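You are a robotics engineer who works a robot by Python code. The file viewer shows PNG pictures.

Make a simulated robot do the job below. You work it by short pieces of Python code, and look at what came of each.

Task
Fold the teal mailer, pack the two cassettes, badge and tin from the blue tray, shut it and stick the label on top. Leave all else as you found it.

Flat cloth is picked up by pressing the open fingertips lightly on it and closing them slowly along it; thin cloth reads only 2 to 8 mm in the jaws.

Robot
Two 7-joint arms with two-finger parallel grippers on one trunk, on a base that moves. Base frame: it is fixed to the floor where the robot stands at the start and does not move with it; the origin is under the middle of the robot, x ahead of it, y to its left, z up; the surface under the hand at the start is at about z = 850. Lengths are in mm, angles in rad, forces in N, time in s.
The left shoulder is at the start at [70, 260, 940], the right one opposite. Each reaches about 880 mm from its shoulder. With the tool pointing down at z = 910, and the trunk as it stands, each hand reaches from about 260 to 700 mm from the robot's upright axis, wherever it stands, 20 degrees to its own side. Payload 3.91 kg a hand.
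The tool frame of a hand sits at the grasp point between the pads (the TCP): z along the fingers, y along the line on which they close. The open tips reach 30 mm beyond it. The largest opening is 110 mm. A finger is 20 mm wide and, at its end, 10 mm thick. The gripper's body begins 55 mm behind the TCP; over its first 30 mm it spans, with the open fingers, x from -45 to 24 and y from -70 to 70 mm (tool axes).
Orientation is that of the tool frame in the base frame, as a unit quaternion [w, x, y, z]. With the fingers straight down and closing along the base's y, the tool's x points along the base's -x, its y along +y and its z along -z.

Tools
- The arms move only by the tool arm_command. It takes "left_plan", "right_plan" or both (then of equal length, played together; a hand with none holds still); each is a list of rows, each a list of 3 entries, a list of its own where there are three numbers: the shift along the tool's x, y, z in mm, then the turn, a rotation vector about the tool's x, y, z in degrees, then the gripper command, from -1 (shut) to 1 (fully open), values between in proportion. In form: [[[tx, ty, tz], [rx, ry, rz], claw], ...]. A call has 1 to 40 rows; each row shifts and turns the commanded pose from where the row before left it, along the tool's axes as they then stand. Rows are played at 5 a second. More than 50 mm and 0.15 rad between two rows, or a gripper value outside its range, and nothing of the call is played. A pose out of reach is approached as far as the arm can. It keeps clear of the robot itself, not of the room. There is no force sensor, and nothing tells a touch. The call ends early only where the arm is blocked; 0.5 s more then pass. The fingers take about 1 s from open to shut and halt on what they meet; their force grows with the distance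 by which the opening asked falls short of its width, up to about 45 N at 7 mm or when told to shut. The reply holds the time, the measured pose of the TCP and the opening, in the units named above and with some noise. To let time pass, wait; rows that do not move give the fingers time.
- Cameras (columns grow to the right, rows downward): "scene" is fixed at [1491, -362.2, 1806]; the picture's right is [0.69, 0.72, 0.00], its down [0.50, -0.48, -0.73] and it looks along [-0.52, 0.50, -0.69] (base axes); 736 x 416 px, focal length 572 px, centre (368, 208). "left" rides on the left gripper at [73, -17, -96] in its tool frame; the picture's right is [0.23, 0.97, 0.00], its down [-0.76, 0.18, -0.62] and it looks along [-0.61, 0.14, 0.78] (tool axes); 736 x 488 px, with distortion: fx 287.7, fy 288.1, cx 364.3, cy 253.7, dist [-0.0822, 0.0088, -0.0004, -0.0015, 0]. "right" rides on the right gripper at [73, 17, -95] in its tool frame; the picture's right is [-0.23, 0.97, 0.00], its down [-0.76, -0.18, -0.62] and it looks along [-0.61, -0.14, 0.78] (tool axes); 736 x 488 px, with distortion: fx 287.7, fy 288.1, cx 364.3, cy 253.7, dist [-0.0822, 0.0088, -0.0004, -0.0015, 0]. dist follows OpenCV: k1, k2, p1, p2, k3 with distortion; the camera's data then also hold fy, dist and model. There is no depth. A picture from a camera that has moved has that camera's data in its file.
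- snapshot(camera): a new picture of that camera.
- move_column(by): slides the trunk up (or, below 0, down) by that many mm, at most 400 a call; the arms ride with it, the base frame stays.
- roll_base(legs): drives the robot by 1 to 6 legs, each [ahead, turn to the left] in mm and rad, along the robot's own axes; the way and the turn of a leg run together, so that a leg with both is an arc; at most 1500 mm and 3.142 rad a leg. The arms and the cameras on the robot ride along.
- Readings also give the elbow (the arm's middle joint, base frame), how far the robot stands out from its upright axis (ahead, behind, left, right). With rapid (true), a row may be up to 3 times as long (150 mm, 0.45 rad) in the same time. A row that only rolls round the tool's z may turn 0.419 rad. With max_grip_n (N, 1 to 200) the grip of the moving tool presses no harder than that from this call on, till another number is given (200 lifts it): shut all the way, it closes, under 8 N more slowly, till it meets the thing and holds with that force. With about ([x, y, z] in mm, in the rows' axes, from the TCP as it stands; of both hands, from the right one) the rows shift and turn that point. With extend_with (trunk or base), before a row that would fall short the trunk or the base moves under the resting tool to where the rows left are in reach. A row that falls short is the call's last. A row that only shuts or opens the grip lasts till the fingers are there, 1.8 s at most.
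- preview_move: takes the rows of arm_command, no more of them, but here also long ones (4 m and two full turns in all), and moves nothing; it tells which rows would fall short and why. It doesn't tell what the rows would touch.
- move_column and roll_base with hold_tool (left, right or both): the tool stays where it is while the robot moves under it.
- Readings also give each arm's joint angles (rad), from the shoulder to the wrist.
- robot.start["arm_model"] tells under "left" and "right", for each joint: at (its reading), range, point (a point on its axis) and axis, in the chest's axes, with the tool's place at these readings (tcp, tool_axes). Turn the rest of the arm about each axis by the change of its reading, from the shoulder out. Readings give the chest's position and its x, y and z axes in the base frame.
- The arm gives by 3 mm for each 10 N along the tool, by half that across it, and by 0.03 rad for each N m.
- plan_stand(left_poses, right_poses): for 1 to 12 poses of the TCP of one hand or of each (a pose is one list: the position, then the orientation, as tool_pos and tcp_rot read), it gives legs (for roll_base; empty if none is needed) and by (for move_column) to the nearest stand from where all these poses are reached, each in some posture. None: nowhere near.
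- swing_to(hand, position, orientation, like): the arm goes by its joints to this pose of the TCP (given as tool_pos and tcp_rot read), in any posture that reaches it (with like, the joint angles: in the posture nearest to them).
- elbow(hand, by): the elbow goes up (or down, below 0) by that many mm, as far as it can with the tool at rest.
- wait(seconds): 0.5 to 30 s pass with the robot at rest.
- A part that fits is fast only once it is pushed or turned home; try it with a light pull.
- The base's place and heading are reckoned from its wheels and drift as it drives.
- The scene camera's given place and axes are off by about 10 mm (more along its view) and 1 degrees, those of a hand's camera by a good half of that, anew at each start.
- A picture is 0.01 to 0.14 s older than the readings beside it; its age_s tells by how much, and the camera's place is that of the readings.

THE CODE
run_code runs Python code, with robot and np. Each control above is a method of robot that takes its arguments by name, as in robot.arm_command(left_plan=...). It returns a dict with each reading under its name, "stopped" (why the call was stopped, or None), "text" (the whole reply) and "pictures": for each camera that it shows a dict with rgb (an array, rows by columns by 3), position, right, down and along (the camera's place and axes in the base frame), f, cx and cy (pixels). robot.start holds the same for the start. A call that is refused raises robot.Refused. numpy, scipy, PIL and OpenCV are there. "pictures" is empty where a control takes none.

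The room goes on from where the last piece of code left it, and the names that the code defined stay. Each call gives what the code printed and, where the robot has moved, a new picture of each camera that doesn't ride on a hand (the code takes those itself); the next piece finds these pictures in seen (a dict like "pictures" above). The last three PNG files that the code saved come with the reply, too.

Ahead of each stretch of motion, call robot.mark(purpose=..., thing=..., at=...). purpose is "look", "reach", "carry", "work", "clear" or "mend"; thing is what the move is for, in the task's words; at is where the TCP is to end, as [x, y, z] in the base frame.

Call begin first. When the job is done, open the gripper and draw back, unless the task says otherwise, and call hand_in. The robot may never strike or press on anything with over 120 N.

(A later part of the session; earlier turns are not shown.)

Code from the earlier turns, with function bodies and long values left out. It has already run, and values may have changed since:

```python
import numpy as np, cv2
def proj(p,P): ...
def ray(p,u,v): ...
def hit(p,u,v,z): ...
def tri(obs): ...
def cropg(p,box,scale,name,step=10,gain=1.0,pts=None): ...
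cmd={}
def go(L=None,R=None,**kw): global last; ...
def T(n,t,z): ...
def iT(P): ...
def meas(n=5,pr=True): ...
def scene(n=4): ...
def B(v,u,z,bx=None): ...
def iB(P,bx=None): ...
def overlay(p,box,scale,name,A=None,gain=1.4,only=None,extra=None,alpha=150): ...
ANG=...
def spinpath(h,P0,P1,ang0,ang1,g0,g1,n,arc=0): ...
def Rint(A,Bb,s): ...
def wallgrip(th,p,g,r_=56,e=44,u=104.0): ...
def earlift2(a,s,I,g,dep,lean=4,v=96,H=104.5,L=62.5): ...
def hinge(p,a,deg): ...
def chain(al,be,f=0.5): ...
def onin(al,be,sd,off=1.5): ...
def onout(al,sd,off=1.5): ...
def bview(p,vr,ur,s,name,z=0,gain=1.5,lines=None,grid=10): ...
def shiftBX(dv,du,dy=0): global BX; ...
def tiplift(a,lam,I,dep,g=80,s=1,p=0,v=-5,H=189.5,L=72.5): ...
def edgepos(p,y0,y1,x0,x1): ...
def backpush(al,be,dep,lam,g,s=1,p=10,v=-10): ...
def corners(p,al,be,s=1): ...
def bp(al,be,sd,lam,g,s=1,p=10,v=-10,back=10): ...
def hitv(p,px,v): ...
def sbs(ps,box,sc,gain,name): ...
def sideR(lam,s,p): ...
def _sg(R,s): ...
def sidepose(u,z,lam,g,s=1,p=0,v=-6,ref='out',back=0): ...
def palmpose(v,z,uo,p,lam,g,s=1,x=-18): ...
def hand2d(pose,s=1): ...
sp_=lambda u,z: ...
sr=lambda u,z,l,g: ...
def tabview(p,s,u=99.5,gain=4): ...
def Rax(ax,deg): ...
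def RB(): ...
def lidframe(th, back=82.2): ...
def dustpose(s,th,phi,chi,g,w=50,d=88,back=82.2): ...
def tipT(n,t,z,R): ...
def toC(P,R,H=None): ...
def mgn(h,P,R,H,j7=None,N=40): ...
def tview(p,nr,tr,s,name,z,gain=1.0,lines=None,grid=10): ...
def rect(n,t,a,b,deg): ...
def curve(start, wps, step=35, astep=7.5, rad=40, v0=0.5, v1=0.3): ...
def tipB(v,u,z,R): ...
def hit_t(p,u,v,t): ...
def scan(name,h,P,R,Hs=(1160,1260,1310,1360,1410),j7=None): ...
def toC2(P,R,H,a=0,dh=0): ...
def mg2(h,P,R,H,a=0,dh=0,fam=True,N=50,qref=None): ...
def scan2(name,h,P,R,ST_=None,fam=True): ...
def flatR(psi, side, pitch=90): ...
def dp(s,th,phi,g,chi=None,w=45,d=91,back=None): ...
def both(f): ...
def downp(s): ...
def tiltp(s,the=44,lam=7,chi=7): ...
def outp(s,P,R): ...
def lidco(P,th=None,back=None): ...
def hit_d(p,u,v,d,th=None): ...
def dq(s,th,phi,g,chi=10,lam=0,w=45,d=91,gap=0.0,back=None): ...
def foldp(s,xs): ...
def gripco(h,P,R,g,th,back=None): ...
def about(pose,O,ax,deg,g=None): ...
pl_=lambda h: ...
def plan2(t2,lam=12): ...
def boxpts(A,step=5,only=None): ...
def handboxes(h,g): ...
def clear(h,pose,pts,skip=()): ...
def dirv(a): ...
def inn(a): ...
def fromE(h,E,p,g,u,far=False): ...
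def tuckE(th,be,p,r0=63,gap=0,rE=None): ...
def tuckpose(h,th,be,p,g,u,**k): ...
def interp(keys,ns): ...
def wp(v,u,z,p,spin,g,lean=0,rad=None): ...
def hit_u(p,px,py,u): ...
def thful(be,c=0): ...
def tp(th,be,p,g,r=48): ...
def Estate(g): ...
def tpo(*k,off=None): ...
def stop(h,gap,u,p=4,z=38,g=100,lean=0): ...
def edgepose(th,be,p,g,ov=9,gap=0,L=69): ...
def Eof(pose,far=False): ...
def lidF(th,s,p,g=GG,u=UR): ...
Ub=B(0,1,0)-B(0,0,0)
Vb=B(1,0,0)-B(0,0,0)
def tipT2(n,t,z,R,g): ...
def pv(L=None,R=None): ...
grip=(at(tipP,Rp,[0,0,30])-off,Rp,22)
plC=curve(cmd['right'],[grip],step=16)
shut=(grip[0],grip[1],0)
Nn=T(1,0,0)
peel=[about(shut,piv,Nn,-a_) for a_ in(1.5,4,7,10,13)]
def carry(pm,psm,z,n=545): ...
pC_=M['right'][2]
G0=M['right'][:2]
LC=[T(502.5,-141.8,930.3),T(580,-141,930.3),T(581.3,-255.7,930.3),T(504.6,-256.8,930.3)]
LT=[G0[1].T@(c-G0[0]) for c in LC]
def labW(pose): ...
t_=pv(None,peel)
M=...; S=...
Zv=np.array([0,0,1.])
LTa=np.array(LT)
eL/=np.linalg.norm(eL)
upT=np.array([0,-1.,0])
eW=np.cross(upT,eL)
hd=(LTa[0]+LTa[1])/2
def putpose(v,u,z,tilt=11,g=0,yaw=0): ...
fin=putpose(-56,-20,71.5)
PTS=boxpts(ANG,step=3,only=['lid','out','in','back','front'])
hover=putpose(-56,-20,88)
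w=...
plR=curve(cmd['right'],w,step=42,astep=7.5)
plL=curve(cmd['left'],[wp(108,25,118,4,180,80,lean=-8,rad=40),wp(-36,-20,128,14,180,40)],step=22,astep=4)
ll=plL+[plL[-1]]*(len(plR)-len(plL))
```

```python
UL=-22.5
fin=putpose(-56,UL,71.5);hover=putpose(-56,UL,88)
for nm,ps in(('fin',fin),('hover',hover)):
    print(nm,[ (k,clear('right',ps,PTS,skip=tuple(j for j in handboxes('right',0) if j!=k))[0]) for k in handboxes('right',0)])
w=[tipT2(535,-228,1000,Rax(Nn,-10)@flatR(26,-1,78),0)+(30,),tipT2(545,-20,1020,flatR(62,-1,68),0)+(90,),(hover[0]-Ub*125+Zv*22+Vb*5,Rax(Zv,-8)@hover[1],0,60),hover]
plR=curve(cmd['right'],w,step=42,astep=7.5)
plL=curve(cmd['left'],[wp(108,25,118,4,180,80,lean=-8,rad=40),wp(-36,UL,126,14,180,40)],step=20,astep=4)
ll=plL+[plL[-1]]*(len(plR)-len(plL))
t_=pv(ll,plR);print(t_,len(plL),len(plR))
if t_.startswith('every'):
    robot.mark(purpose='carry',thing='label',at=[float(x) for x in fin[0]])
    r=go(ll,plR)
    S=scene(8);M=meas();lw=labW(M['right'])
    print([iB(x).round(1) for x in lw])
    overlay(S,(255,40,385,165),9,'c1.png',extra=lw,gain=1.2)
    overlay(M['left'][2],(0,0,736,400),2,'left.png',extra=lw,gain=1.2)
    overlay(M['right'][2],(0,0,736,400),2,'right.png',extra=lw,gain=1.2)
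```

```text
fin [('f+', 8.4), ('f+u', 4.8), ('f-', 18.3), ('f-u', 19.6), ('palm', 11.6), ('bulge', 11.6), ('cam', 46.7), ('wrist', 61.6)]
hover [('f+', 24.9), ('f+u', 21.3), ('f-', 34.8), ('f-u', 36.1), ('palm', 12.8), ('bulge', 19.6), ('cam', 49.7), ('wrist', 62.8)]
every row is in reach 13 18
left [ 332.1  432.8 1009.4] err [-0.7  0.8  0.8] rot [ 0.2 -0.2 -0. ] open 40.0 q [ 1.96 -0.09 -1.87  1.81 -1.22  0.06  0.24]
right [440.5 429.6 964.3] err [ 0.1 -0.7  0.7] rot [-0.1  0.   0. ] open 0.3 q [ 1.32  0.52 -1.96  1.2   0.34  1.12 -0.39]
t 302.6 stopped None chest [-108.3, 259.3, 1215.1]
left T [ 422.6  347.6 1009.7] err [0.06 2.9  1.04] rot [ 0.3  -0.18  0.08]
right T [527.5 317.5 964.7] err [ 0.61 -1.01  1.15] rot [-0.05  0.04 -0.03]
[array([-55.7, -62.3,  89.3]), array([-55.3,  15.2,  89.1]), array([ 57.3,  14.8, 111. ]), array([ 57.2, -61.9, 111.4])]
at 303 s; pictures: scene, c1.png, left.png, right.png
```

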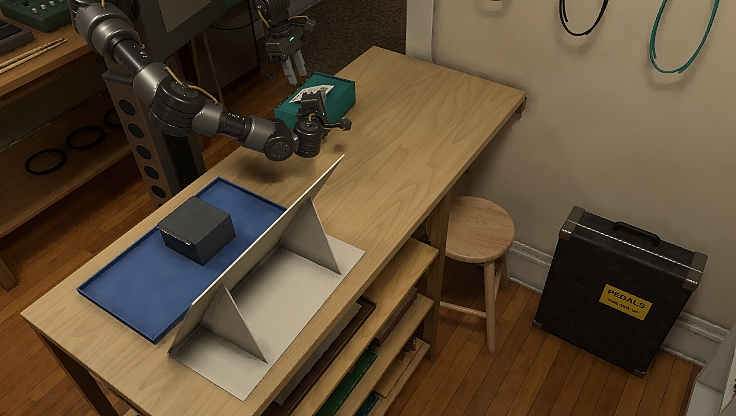

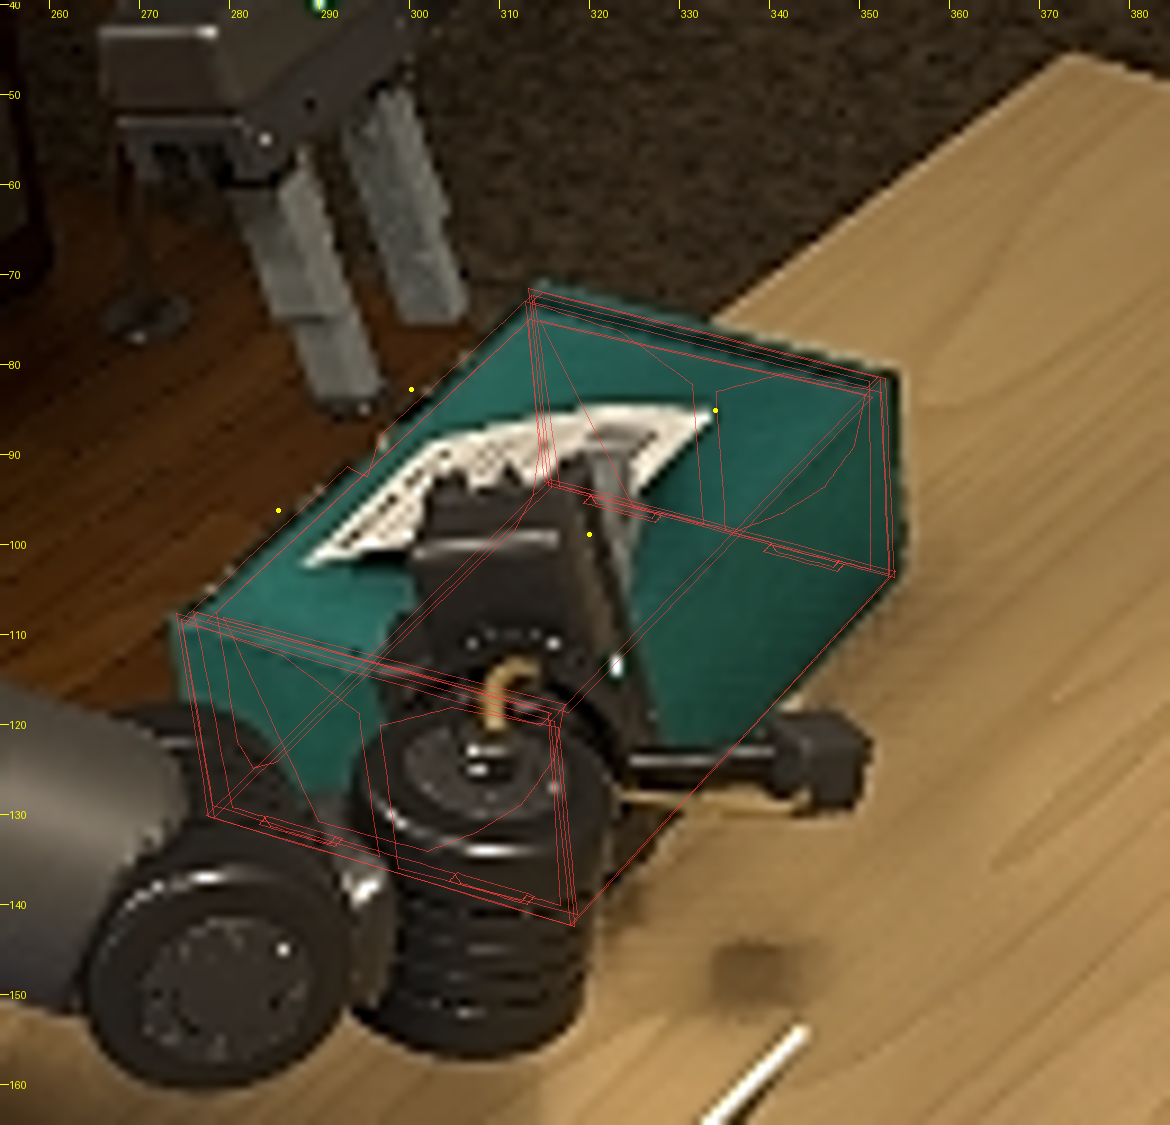

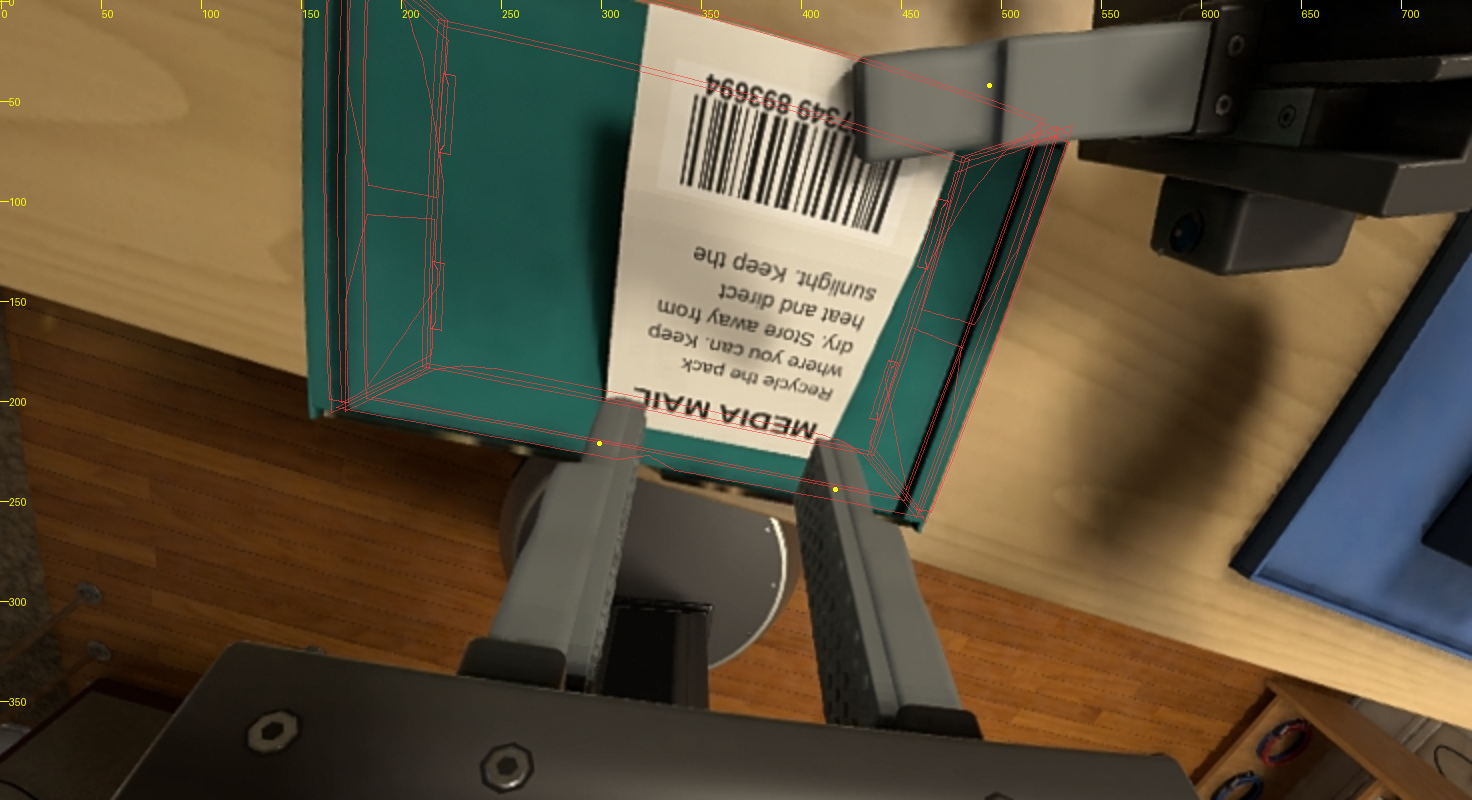

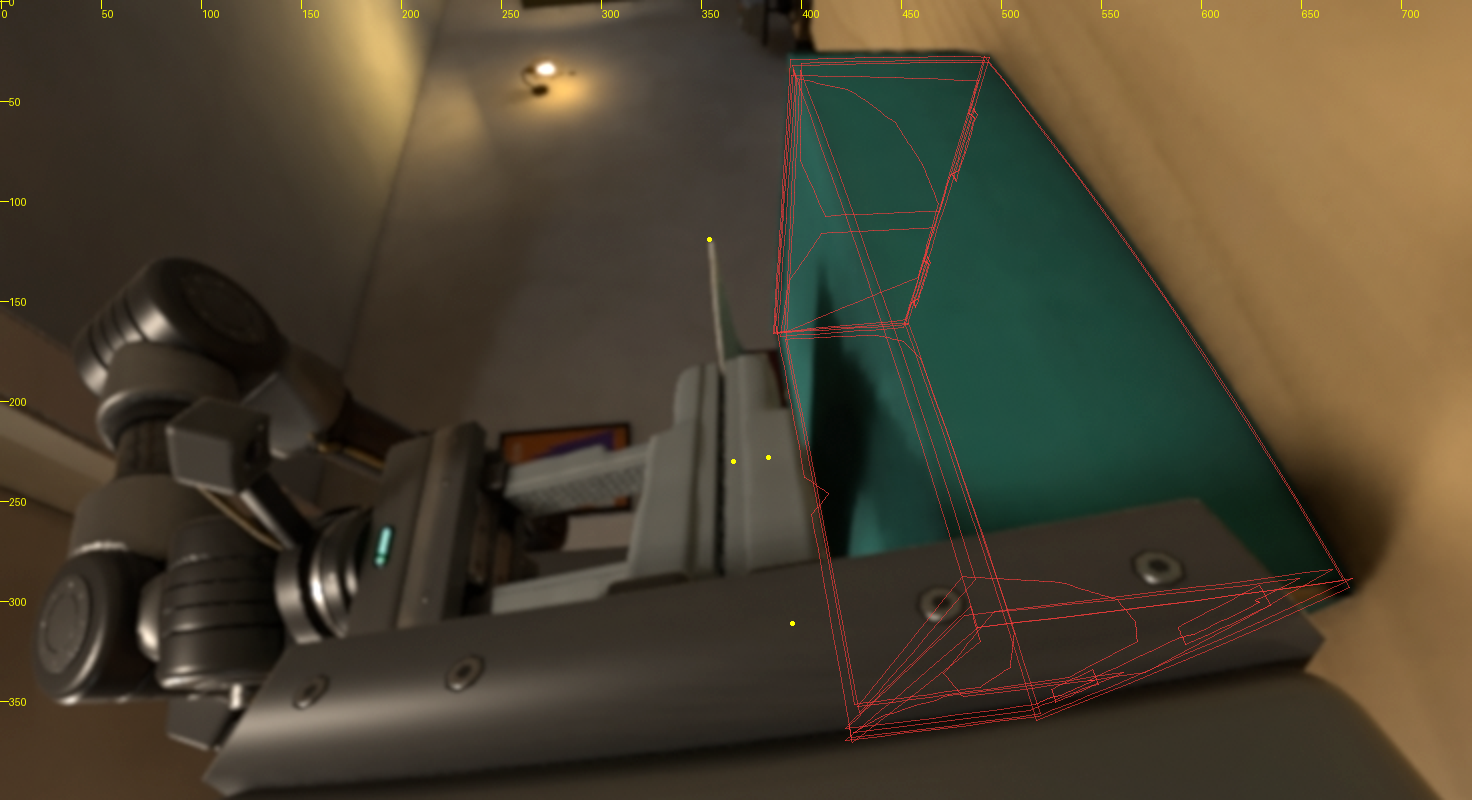

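```python
pL_=M['left'][2]
cropg(pL_,(270,110,480,270),7,'c1.png',10,1.1)
cropg(S,(275,75,345,115),20,'c2.png',5,1.0)
```

```text
at 303 s; pictures: c1.png, c2.png
```

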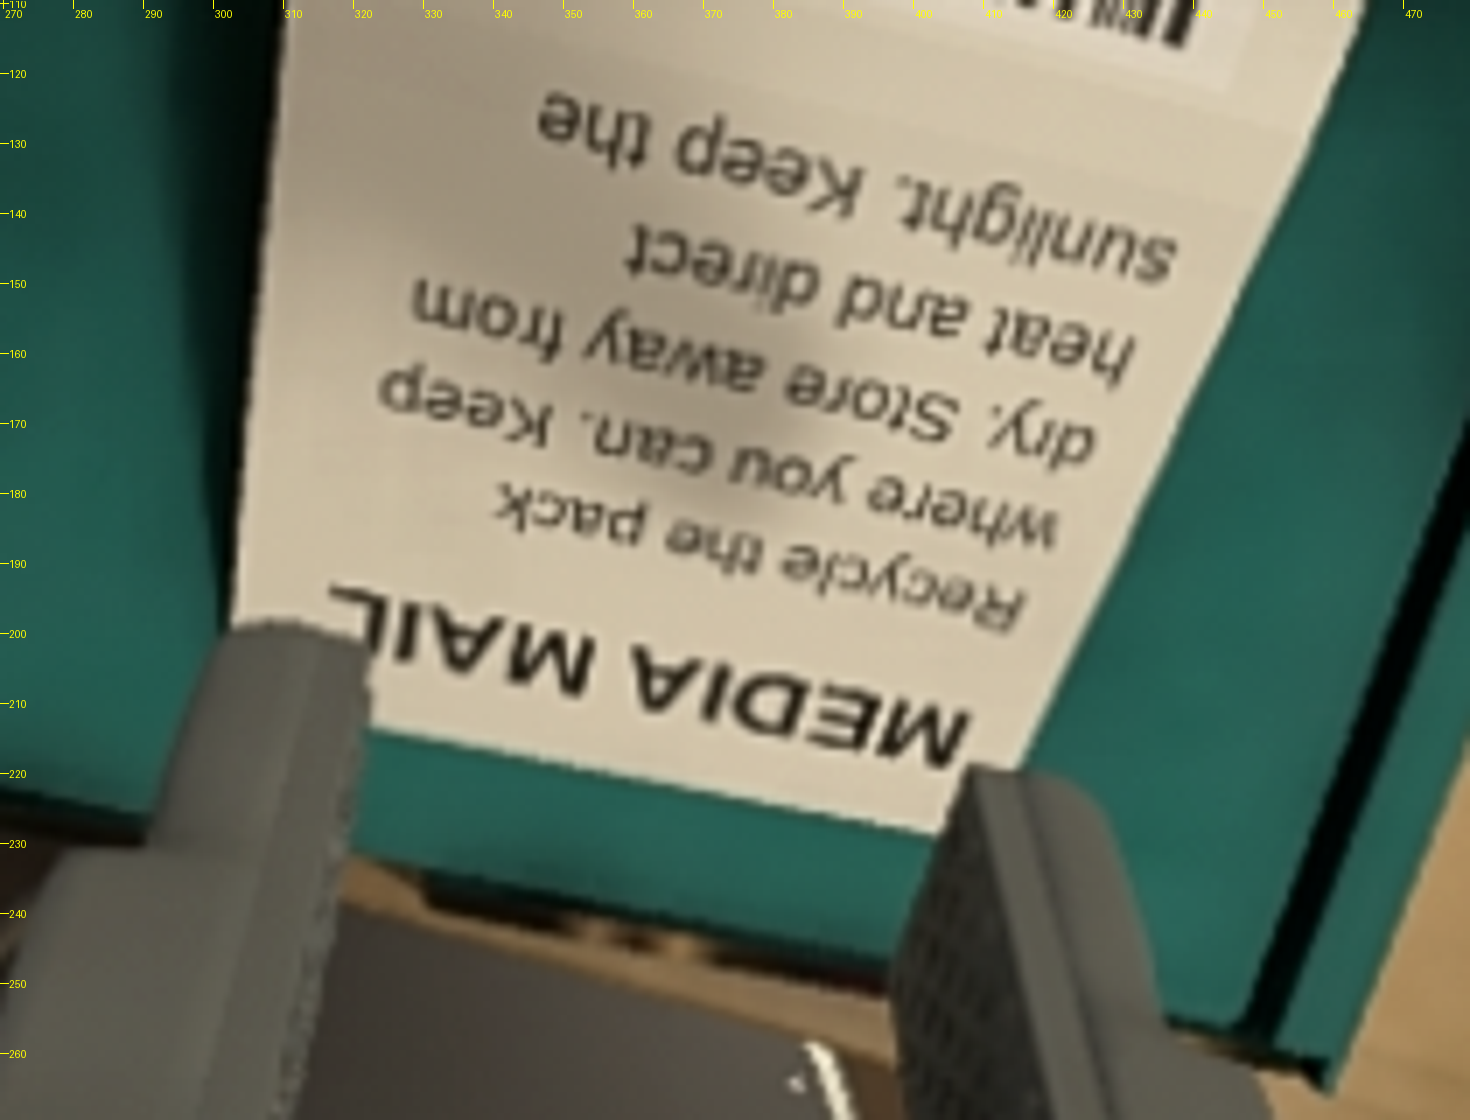

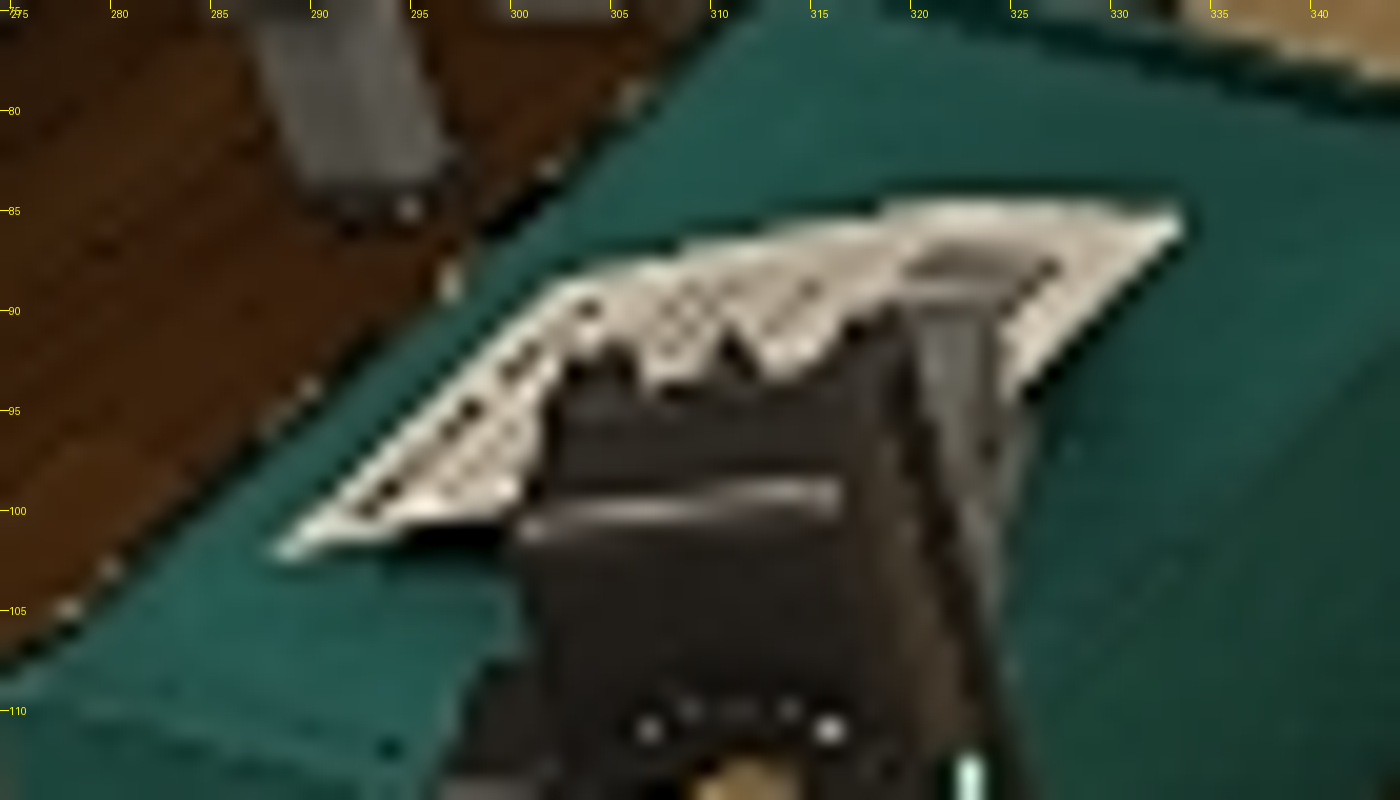

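```python
for nm,a_,s_ in(('hdL',(301.6,209.6),(302.3,88.3)),('hdR',(410.4,230.1),(287.6,102.4))):
    X,e=tri([(pL_,*a_),(S,*s_)]);print(nm,iB(X).round(1),e,[iB(hit(pL_,*a_,853.5+z)).round(1) for z in(70,72,74)])
for uv in[(447,257),(395,247),(345,236.5),(290,226)]: print('lid front edge',[iB(hit(pL_,*uv,853.5+z)).round(1) for z in(70,72)])
print('wall corner',iB(hit(pL_,459.5,265,853.5+76)).round(1),iB(hit(pL_,153.5,208,853.5+76)).round(1))
# profile of the left long edge, assuming constant u
def hitu(p,uv,u):
    d=ray(p,*uv);o=p['position'];s=(B(0,u,0)-o)@Ub/(d@Ub);return iB(o+d*s)
for uv in[(302.3,88.3),(308,87),(315,85.5),(321,84.4),(327,84.4),(333.6,85.2)]: print(hitu(S,uv,15).round(1))
bview(pL_,(-80,75),(-120,120),6,'c1.png',z=72,gain=1.1)
```

```text
hdL [-52.5  16.9  70.9] [array([-0.4, -1.2]), array([-0.3, -0.1])] [array([-53.6,  16.6,  70. ]), array([-52.9,  16.4,  72. ]), array([-52.3,  16.2,  74. ])]
hdR [-52.8 -61.   69.3] [array([-0.1, -0.6]), array([-0.1, -0.1])] [array([-53., -61.,  70.]), array([-52.4, -60.3,  72. ]), array([-51.7, -59.7,  74. ])]
lid front edge [array([-68.1, -94.8,  70. ]), array([-67.3, -93.8,  72. ])]
lid front edge [array([-67.9, -53.5,  70. ]), array([-67.1, -52.9,  72. ])]
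lid front edge [array([-67. , -16.1,  70. ]), array([-66.3, -15.9,  72. ])]
lid front edge [array([-66.8,  22.9,  70. ]), array([-66.1,  22.6,  72. ])]
wall corner [ -70.2 -103.6   76. ] [-69.4 112.7  76. ]
[-50.2  15.   72.3]
[-30.1  15.   81.9]
[-5.8 15.  93.2]
[ 14.6  15.  102. ]
[ 34.4  15.  107.1]
[ 55.7  15.  110.1]
at 303 s; pictures: c1.png
```

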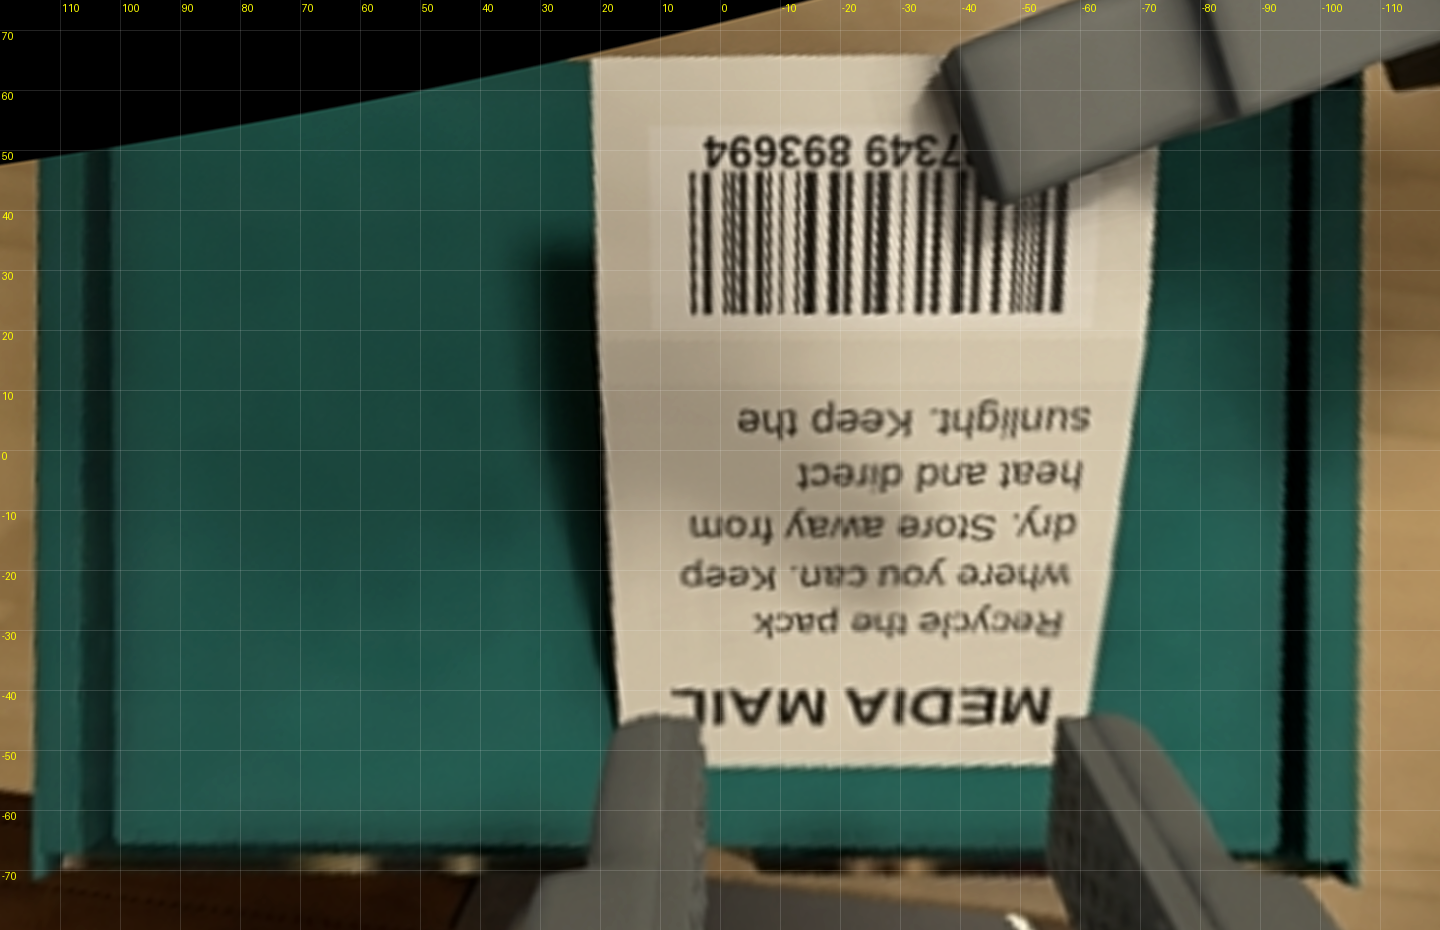

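```python
fin=(hover[0]-Zv*17.3+Vb*0.5,hover[1],0)
plR=[(hover[0]+(fin[0]-hover[0])*s,hover[1],0) for s in(0.2,0.55,0.85,1,1,1,1)]
ULl=-24.5
plL=[wp(v,ULl,z,p,180,40) for v,z,p in[(-36.5,118,13),(-37.5,105,11),(-38.5,92,9),(-39.5,81,7),(-40,74,6),(-40,70.5,6),(-40,68,6)]]
t_=pv(plL,plR);print(t_)
if t_.startswith('every'):
    robot.mark(purpose='work',thing='label',at=[float(x) for x in plL[-1][0]])
    r=go(plL,plR)
    S=scene(8);M=meas();lw=labW(M['right'])
    print([iB(x).round(1) for x in lw[2:]],'Ltip',iB(M['left'][0]+M['left'][1][:,2]*30).round(1))
    cropg(S,(255,50,365,150),11,'c1.png',10,1.2)
    cropg(M['left'][2],(0,0,736,400),2,'left.png',50,1.1)
    cropg(M['right'][2],(250,60,520,300),4,'right.png',20,1.6)
```

```text
every row is in reach
left [332.9 430.4 955.4] err [-0.7  0.2  4.1] rot [ 0.3 -0.4  0.1] open 40.0 q [ 1.84 -0.11 -1.92  1.68 -1.18  0.11  0.13]
right [441.2 428.7 947. ] err [ 0.3 -1.8  0.7] rot [-0.1  0.   0. ] open 0.3 q [ 1.29  0.5  -1.96  1.16  0.34  1.14 -0.4 ]
t 304.3 stopped None chest [-108.5, 258.8, 1214.1]
left T [423.7 343.9 956. ] err [0.73 1.17 4.69] rot [ 0.12 -0.25  0.21]
right T [528.1 318.4 948. ] err [ 0.71 -0.18  1.74] rot [-0.05 -0.02  0.01]
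[array([57.9, 15.6, 94.3]), array([ 57.9, -61.1,  94.6])] Ltip [-39.  -23.4  72.7]
at 304 s; pictures: scene, c1.png, left.png, right.png
```

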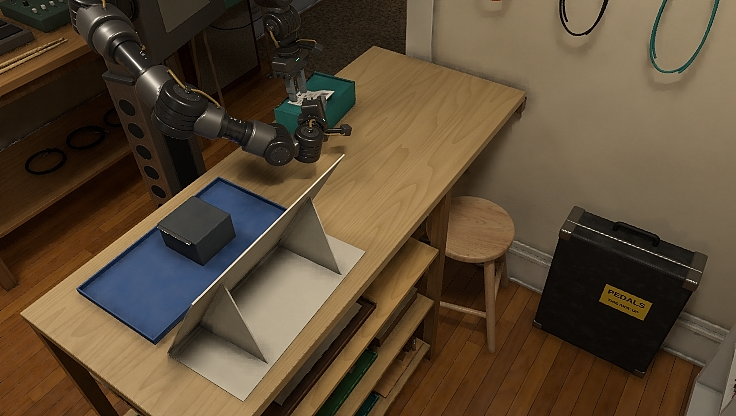

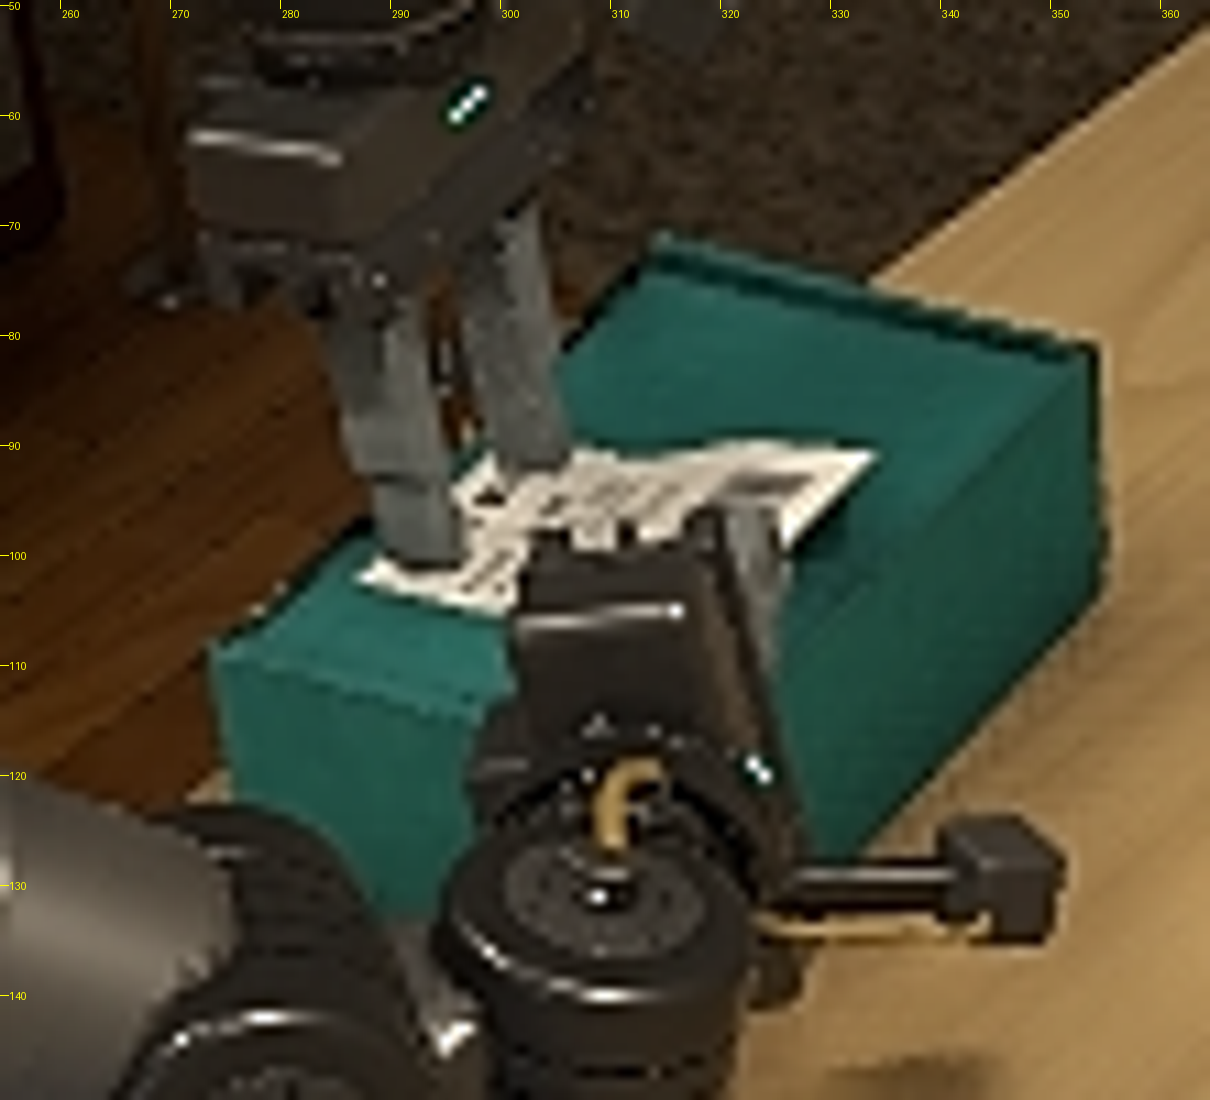

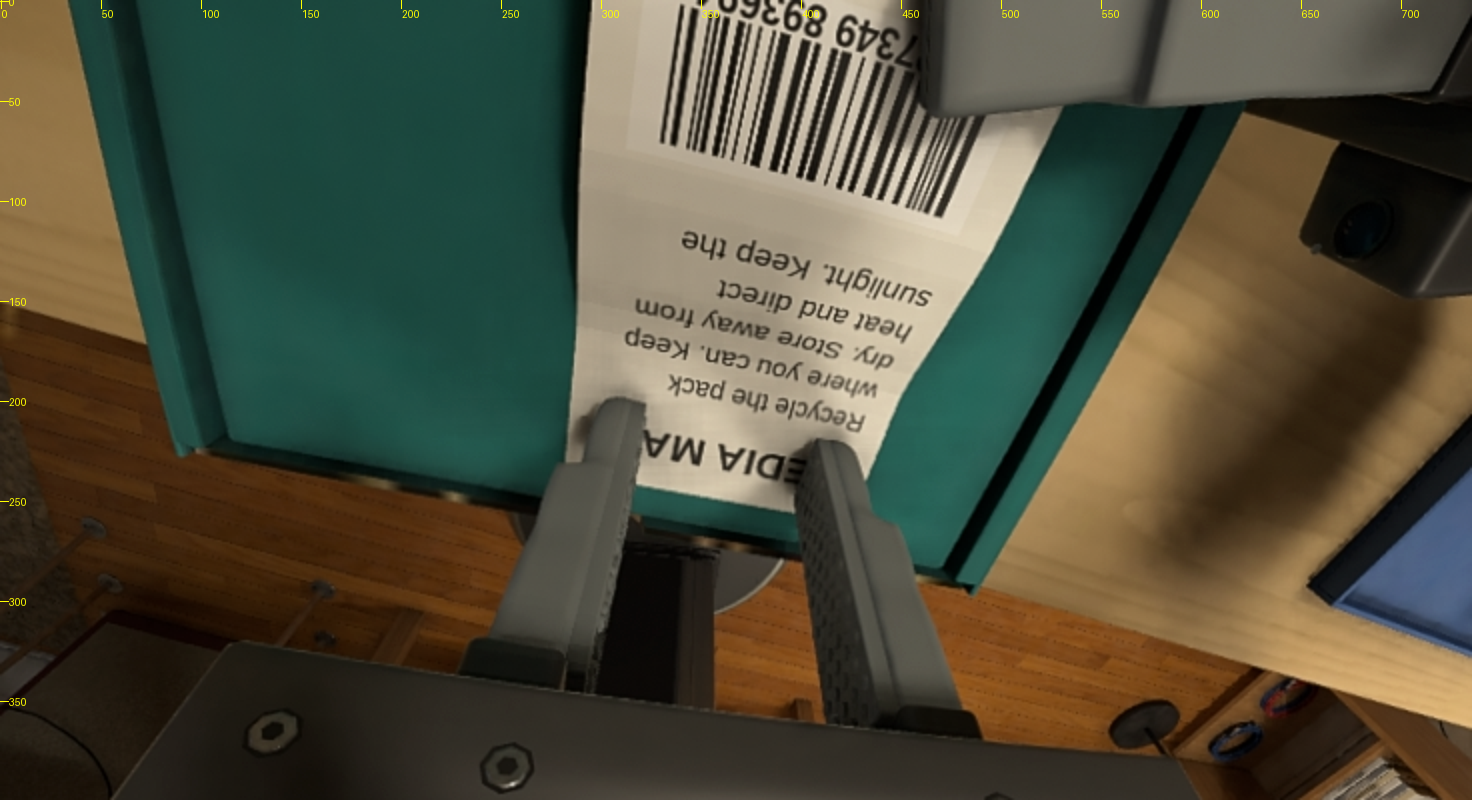

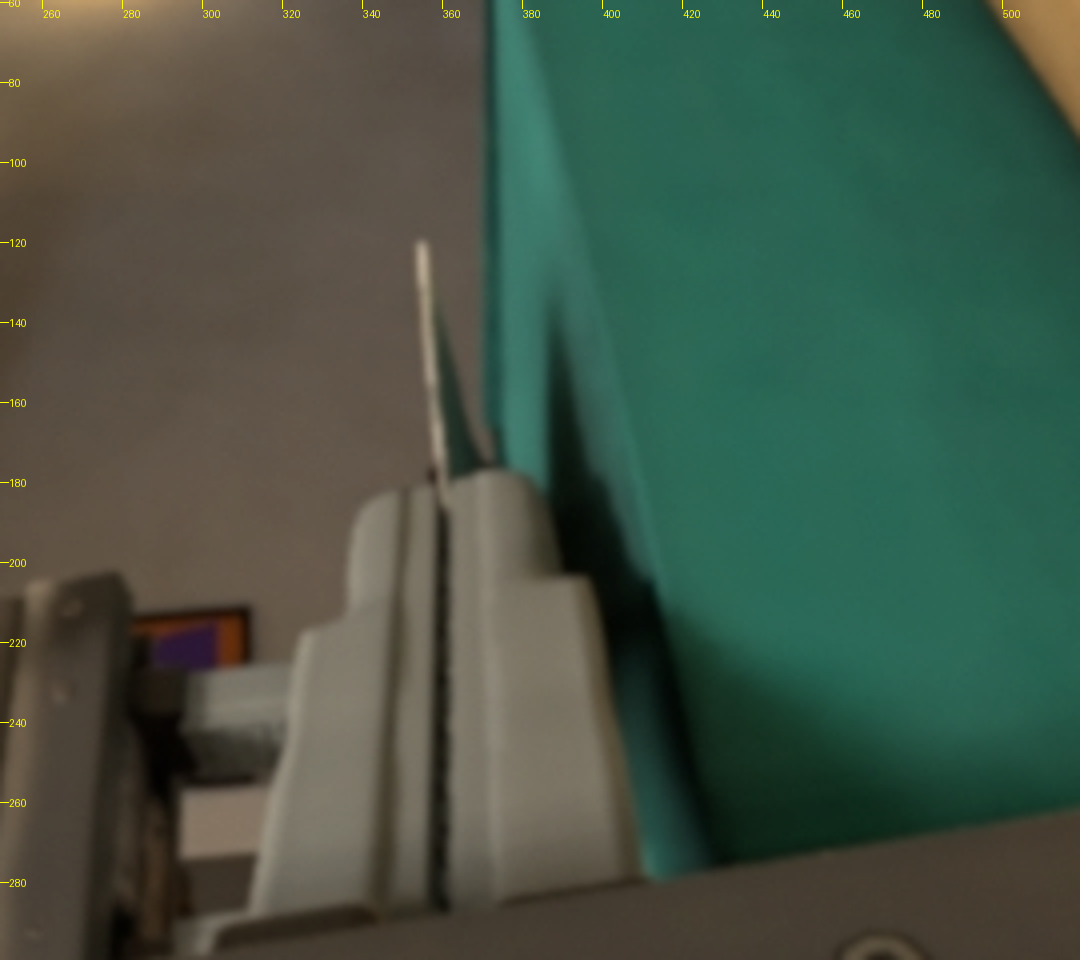

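```python
P,R,_=cmd['right'];Q=Rax(Ub,-11);ex=(Q@Vb)*np.cos(np.radians(22))-Ub*np.sin(np.radians(22));up=Q@Zv
P1=P+up*2.5
plR=[(P1,R,8),(P1,R,8),(P1+ex*8,R,8),(P1+ex*20,R,8),(P1+ex*34+Zv*1,R,8)]
endR=(T(535,170,1020),Rax(Zv,-14)@Rax(R[:,0],0)@R,70)
plR+=curve(plR[-1],[(P1+ex*45-Ub*35+Zv*14,R,14,25),endR],step=35,v0=0.5)
for p in plR: print(iB(p[0]+p[1][:,2]*30).round(0),round(p[2]),clear('right',p,PTS),iT(p[0]+p[1]@[95,17,-100]).round(0))
t_=pv(None,plR);print(t_)
```

```text
[ 46. -33.  93.] 8 (2.5, 'f+u', 'lid') [659. 276. 956.]
[ 46. -33.  93.] 8 (2.5, 'f+u', 'lid') [659. 276. 956.]
[ 54. -36.  95.] 8 (3.6, 'f+u', 'back') [667. 274. 957.]
[ 65. -41.  97.] 8 (4.5, 'f+u', 'back') [678. 270. 959.]
[ 77. -46. 100.] 8 (12.3, 'f+', 'back') [691. 267. 963.]
[ 82. -64. 107.] 11 (19.3, 'f+', 'back') [698. 250. 970.]
[ 83. -89. 118.] 18 (26.6, 'f+', 'back') [701. 222. 980.]
[  74. -114.  130.] 31 (31.3, 'f+', 'outR') [690. 188. 993.]
[  63. -138.  143.] 45 (49.4, 'f+', 'outR') [ 677.  154. 1006.]
[  54. -158.  153.] 57 (67.1, 'f+', 'outR') [ 666.  127. 1016.]
[  47. -171.  160.] 65 (80.0, 'f+', 'outR') [ 658.  109. 1023.]
[  43. -180.  164.] 70 (89.0, 'f+', 'outR') [ 653.   96. 1027.]
every row is in reach
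at 304 s; pictures: scene
```

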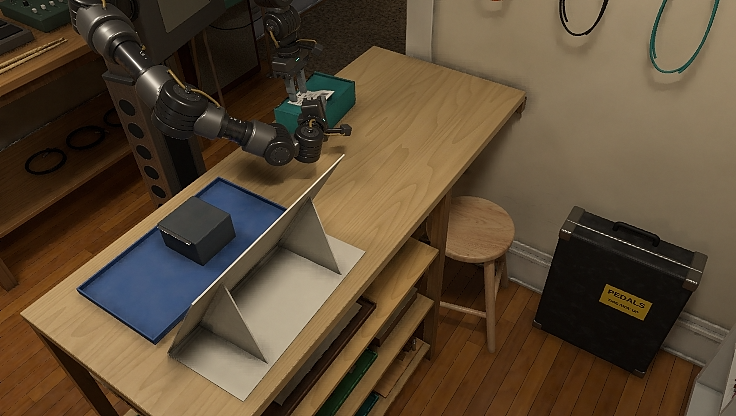

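```python
P1=P+up*3.3
plR=[(P1,R,7),(P1,R,7),(P1+ex*8,R,7),(P1+ex*20,R,7),(P1+ex*34+Zv*1,R,7)]
endR=(T(530,130,1015),Rax(Zv,-14)@R,70)
plR+=curve(plR[-1],[(P1+ex*42-Ub*35+Zv*12,R,13,25),endR],step=38,v0=0.5)
t_=pv(None,plR);print(t_,len(plR))
if t_.startswith('every'):
    robot.mark(purpose='clear',thing='label',at=[float(x) for x in endR[0]])
    r=go(None,plR)
    S=scene(8);M=meas()
    cropg(S,(255,50,365,150),11,'c1.png',10,1.2)
    cropg(M['left'][2],(0,0,736,400),2,'left.png',50,1.1)
    cropg(M['right'][2],(300,60,560,300),5,'right.png',20,1.4)
```

```text
every row is in reach 12
left [332.8 430.7 955.3] err [-0.8  0.5  4. ] rot [ 0.3 -0.4  0.1] open 40.0 q [ 1.84 -0.11 -1.92  1.68 -1.18  0.11  0.13]
right [ 487.   246.9 1015.3] err [ 0.6 -0.6  0.3] rot [0.2 0.2 0.2] open 70.2 q [ 1.43  1.01 -2.    1.52  0.31  1.08 -0.41]
t 307.8 stopped None chest [-108.2, 258.8, 1214.0]
left T [423.7 344.2 955.9] err [0.76 1.39 4.6 ] rot [ 0.15 -0.23  0.23]
right T [ 529.6  129.8 1014.9] err [-0.39 -0.18 -0.14] rot [ 0.06 -0.01  0.06]
at 308 s; pictures: scene, c1.png, left.png, right.png
```

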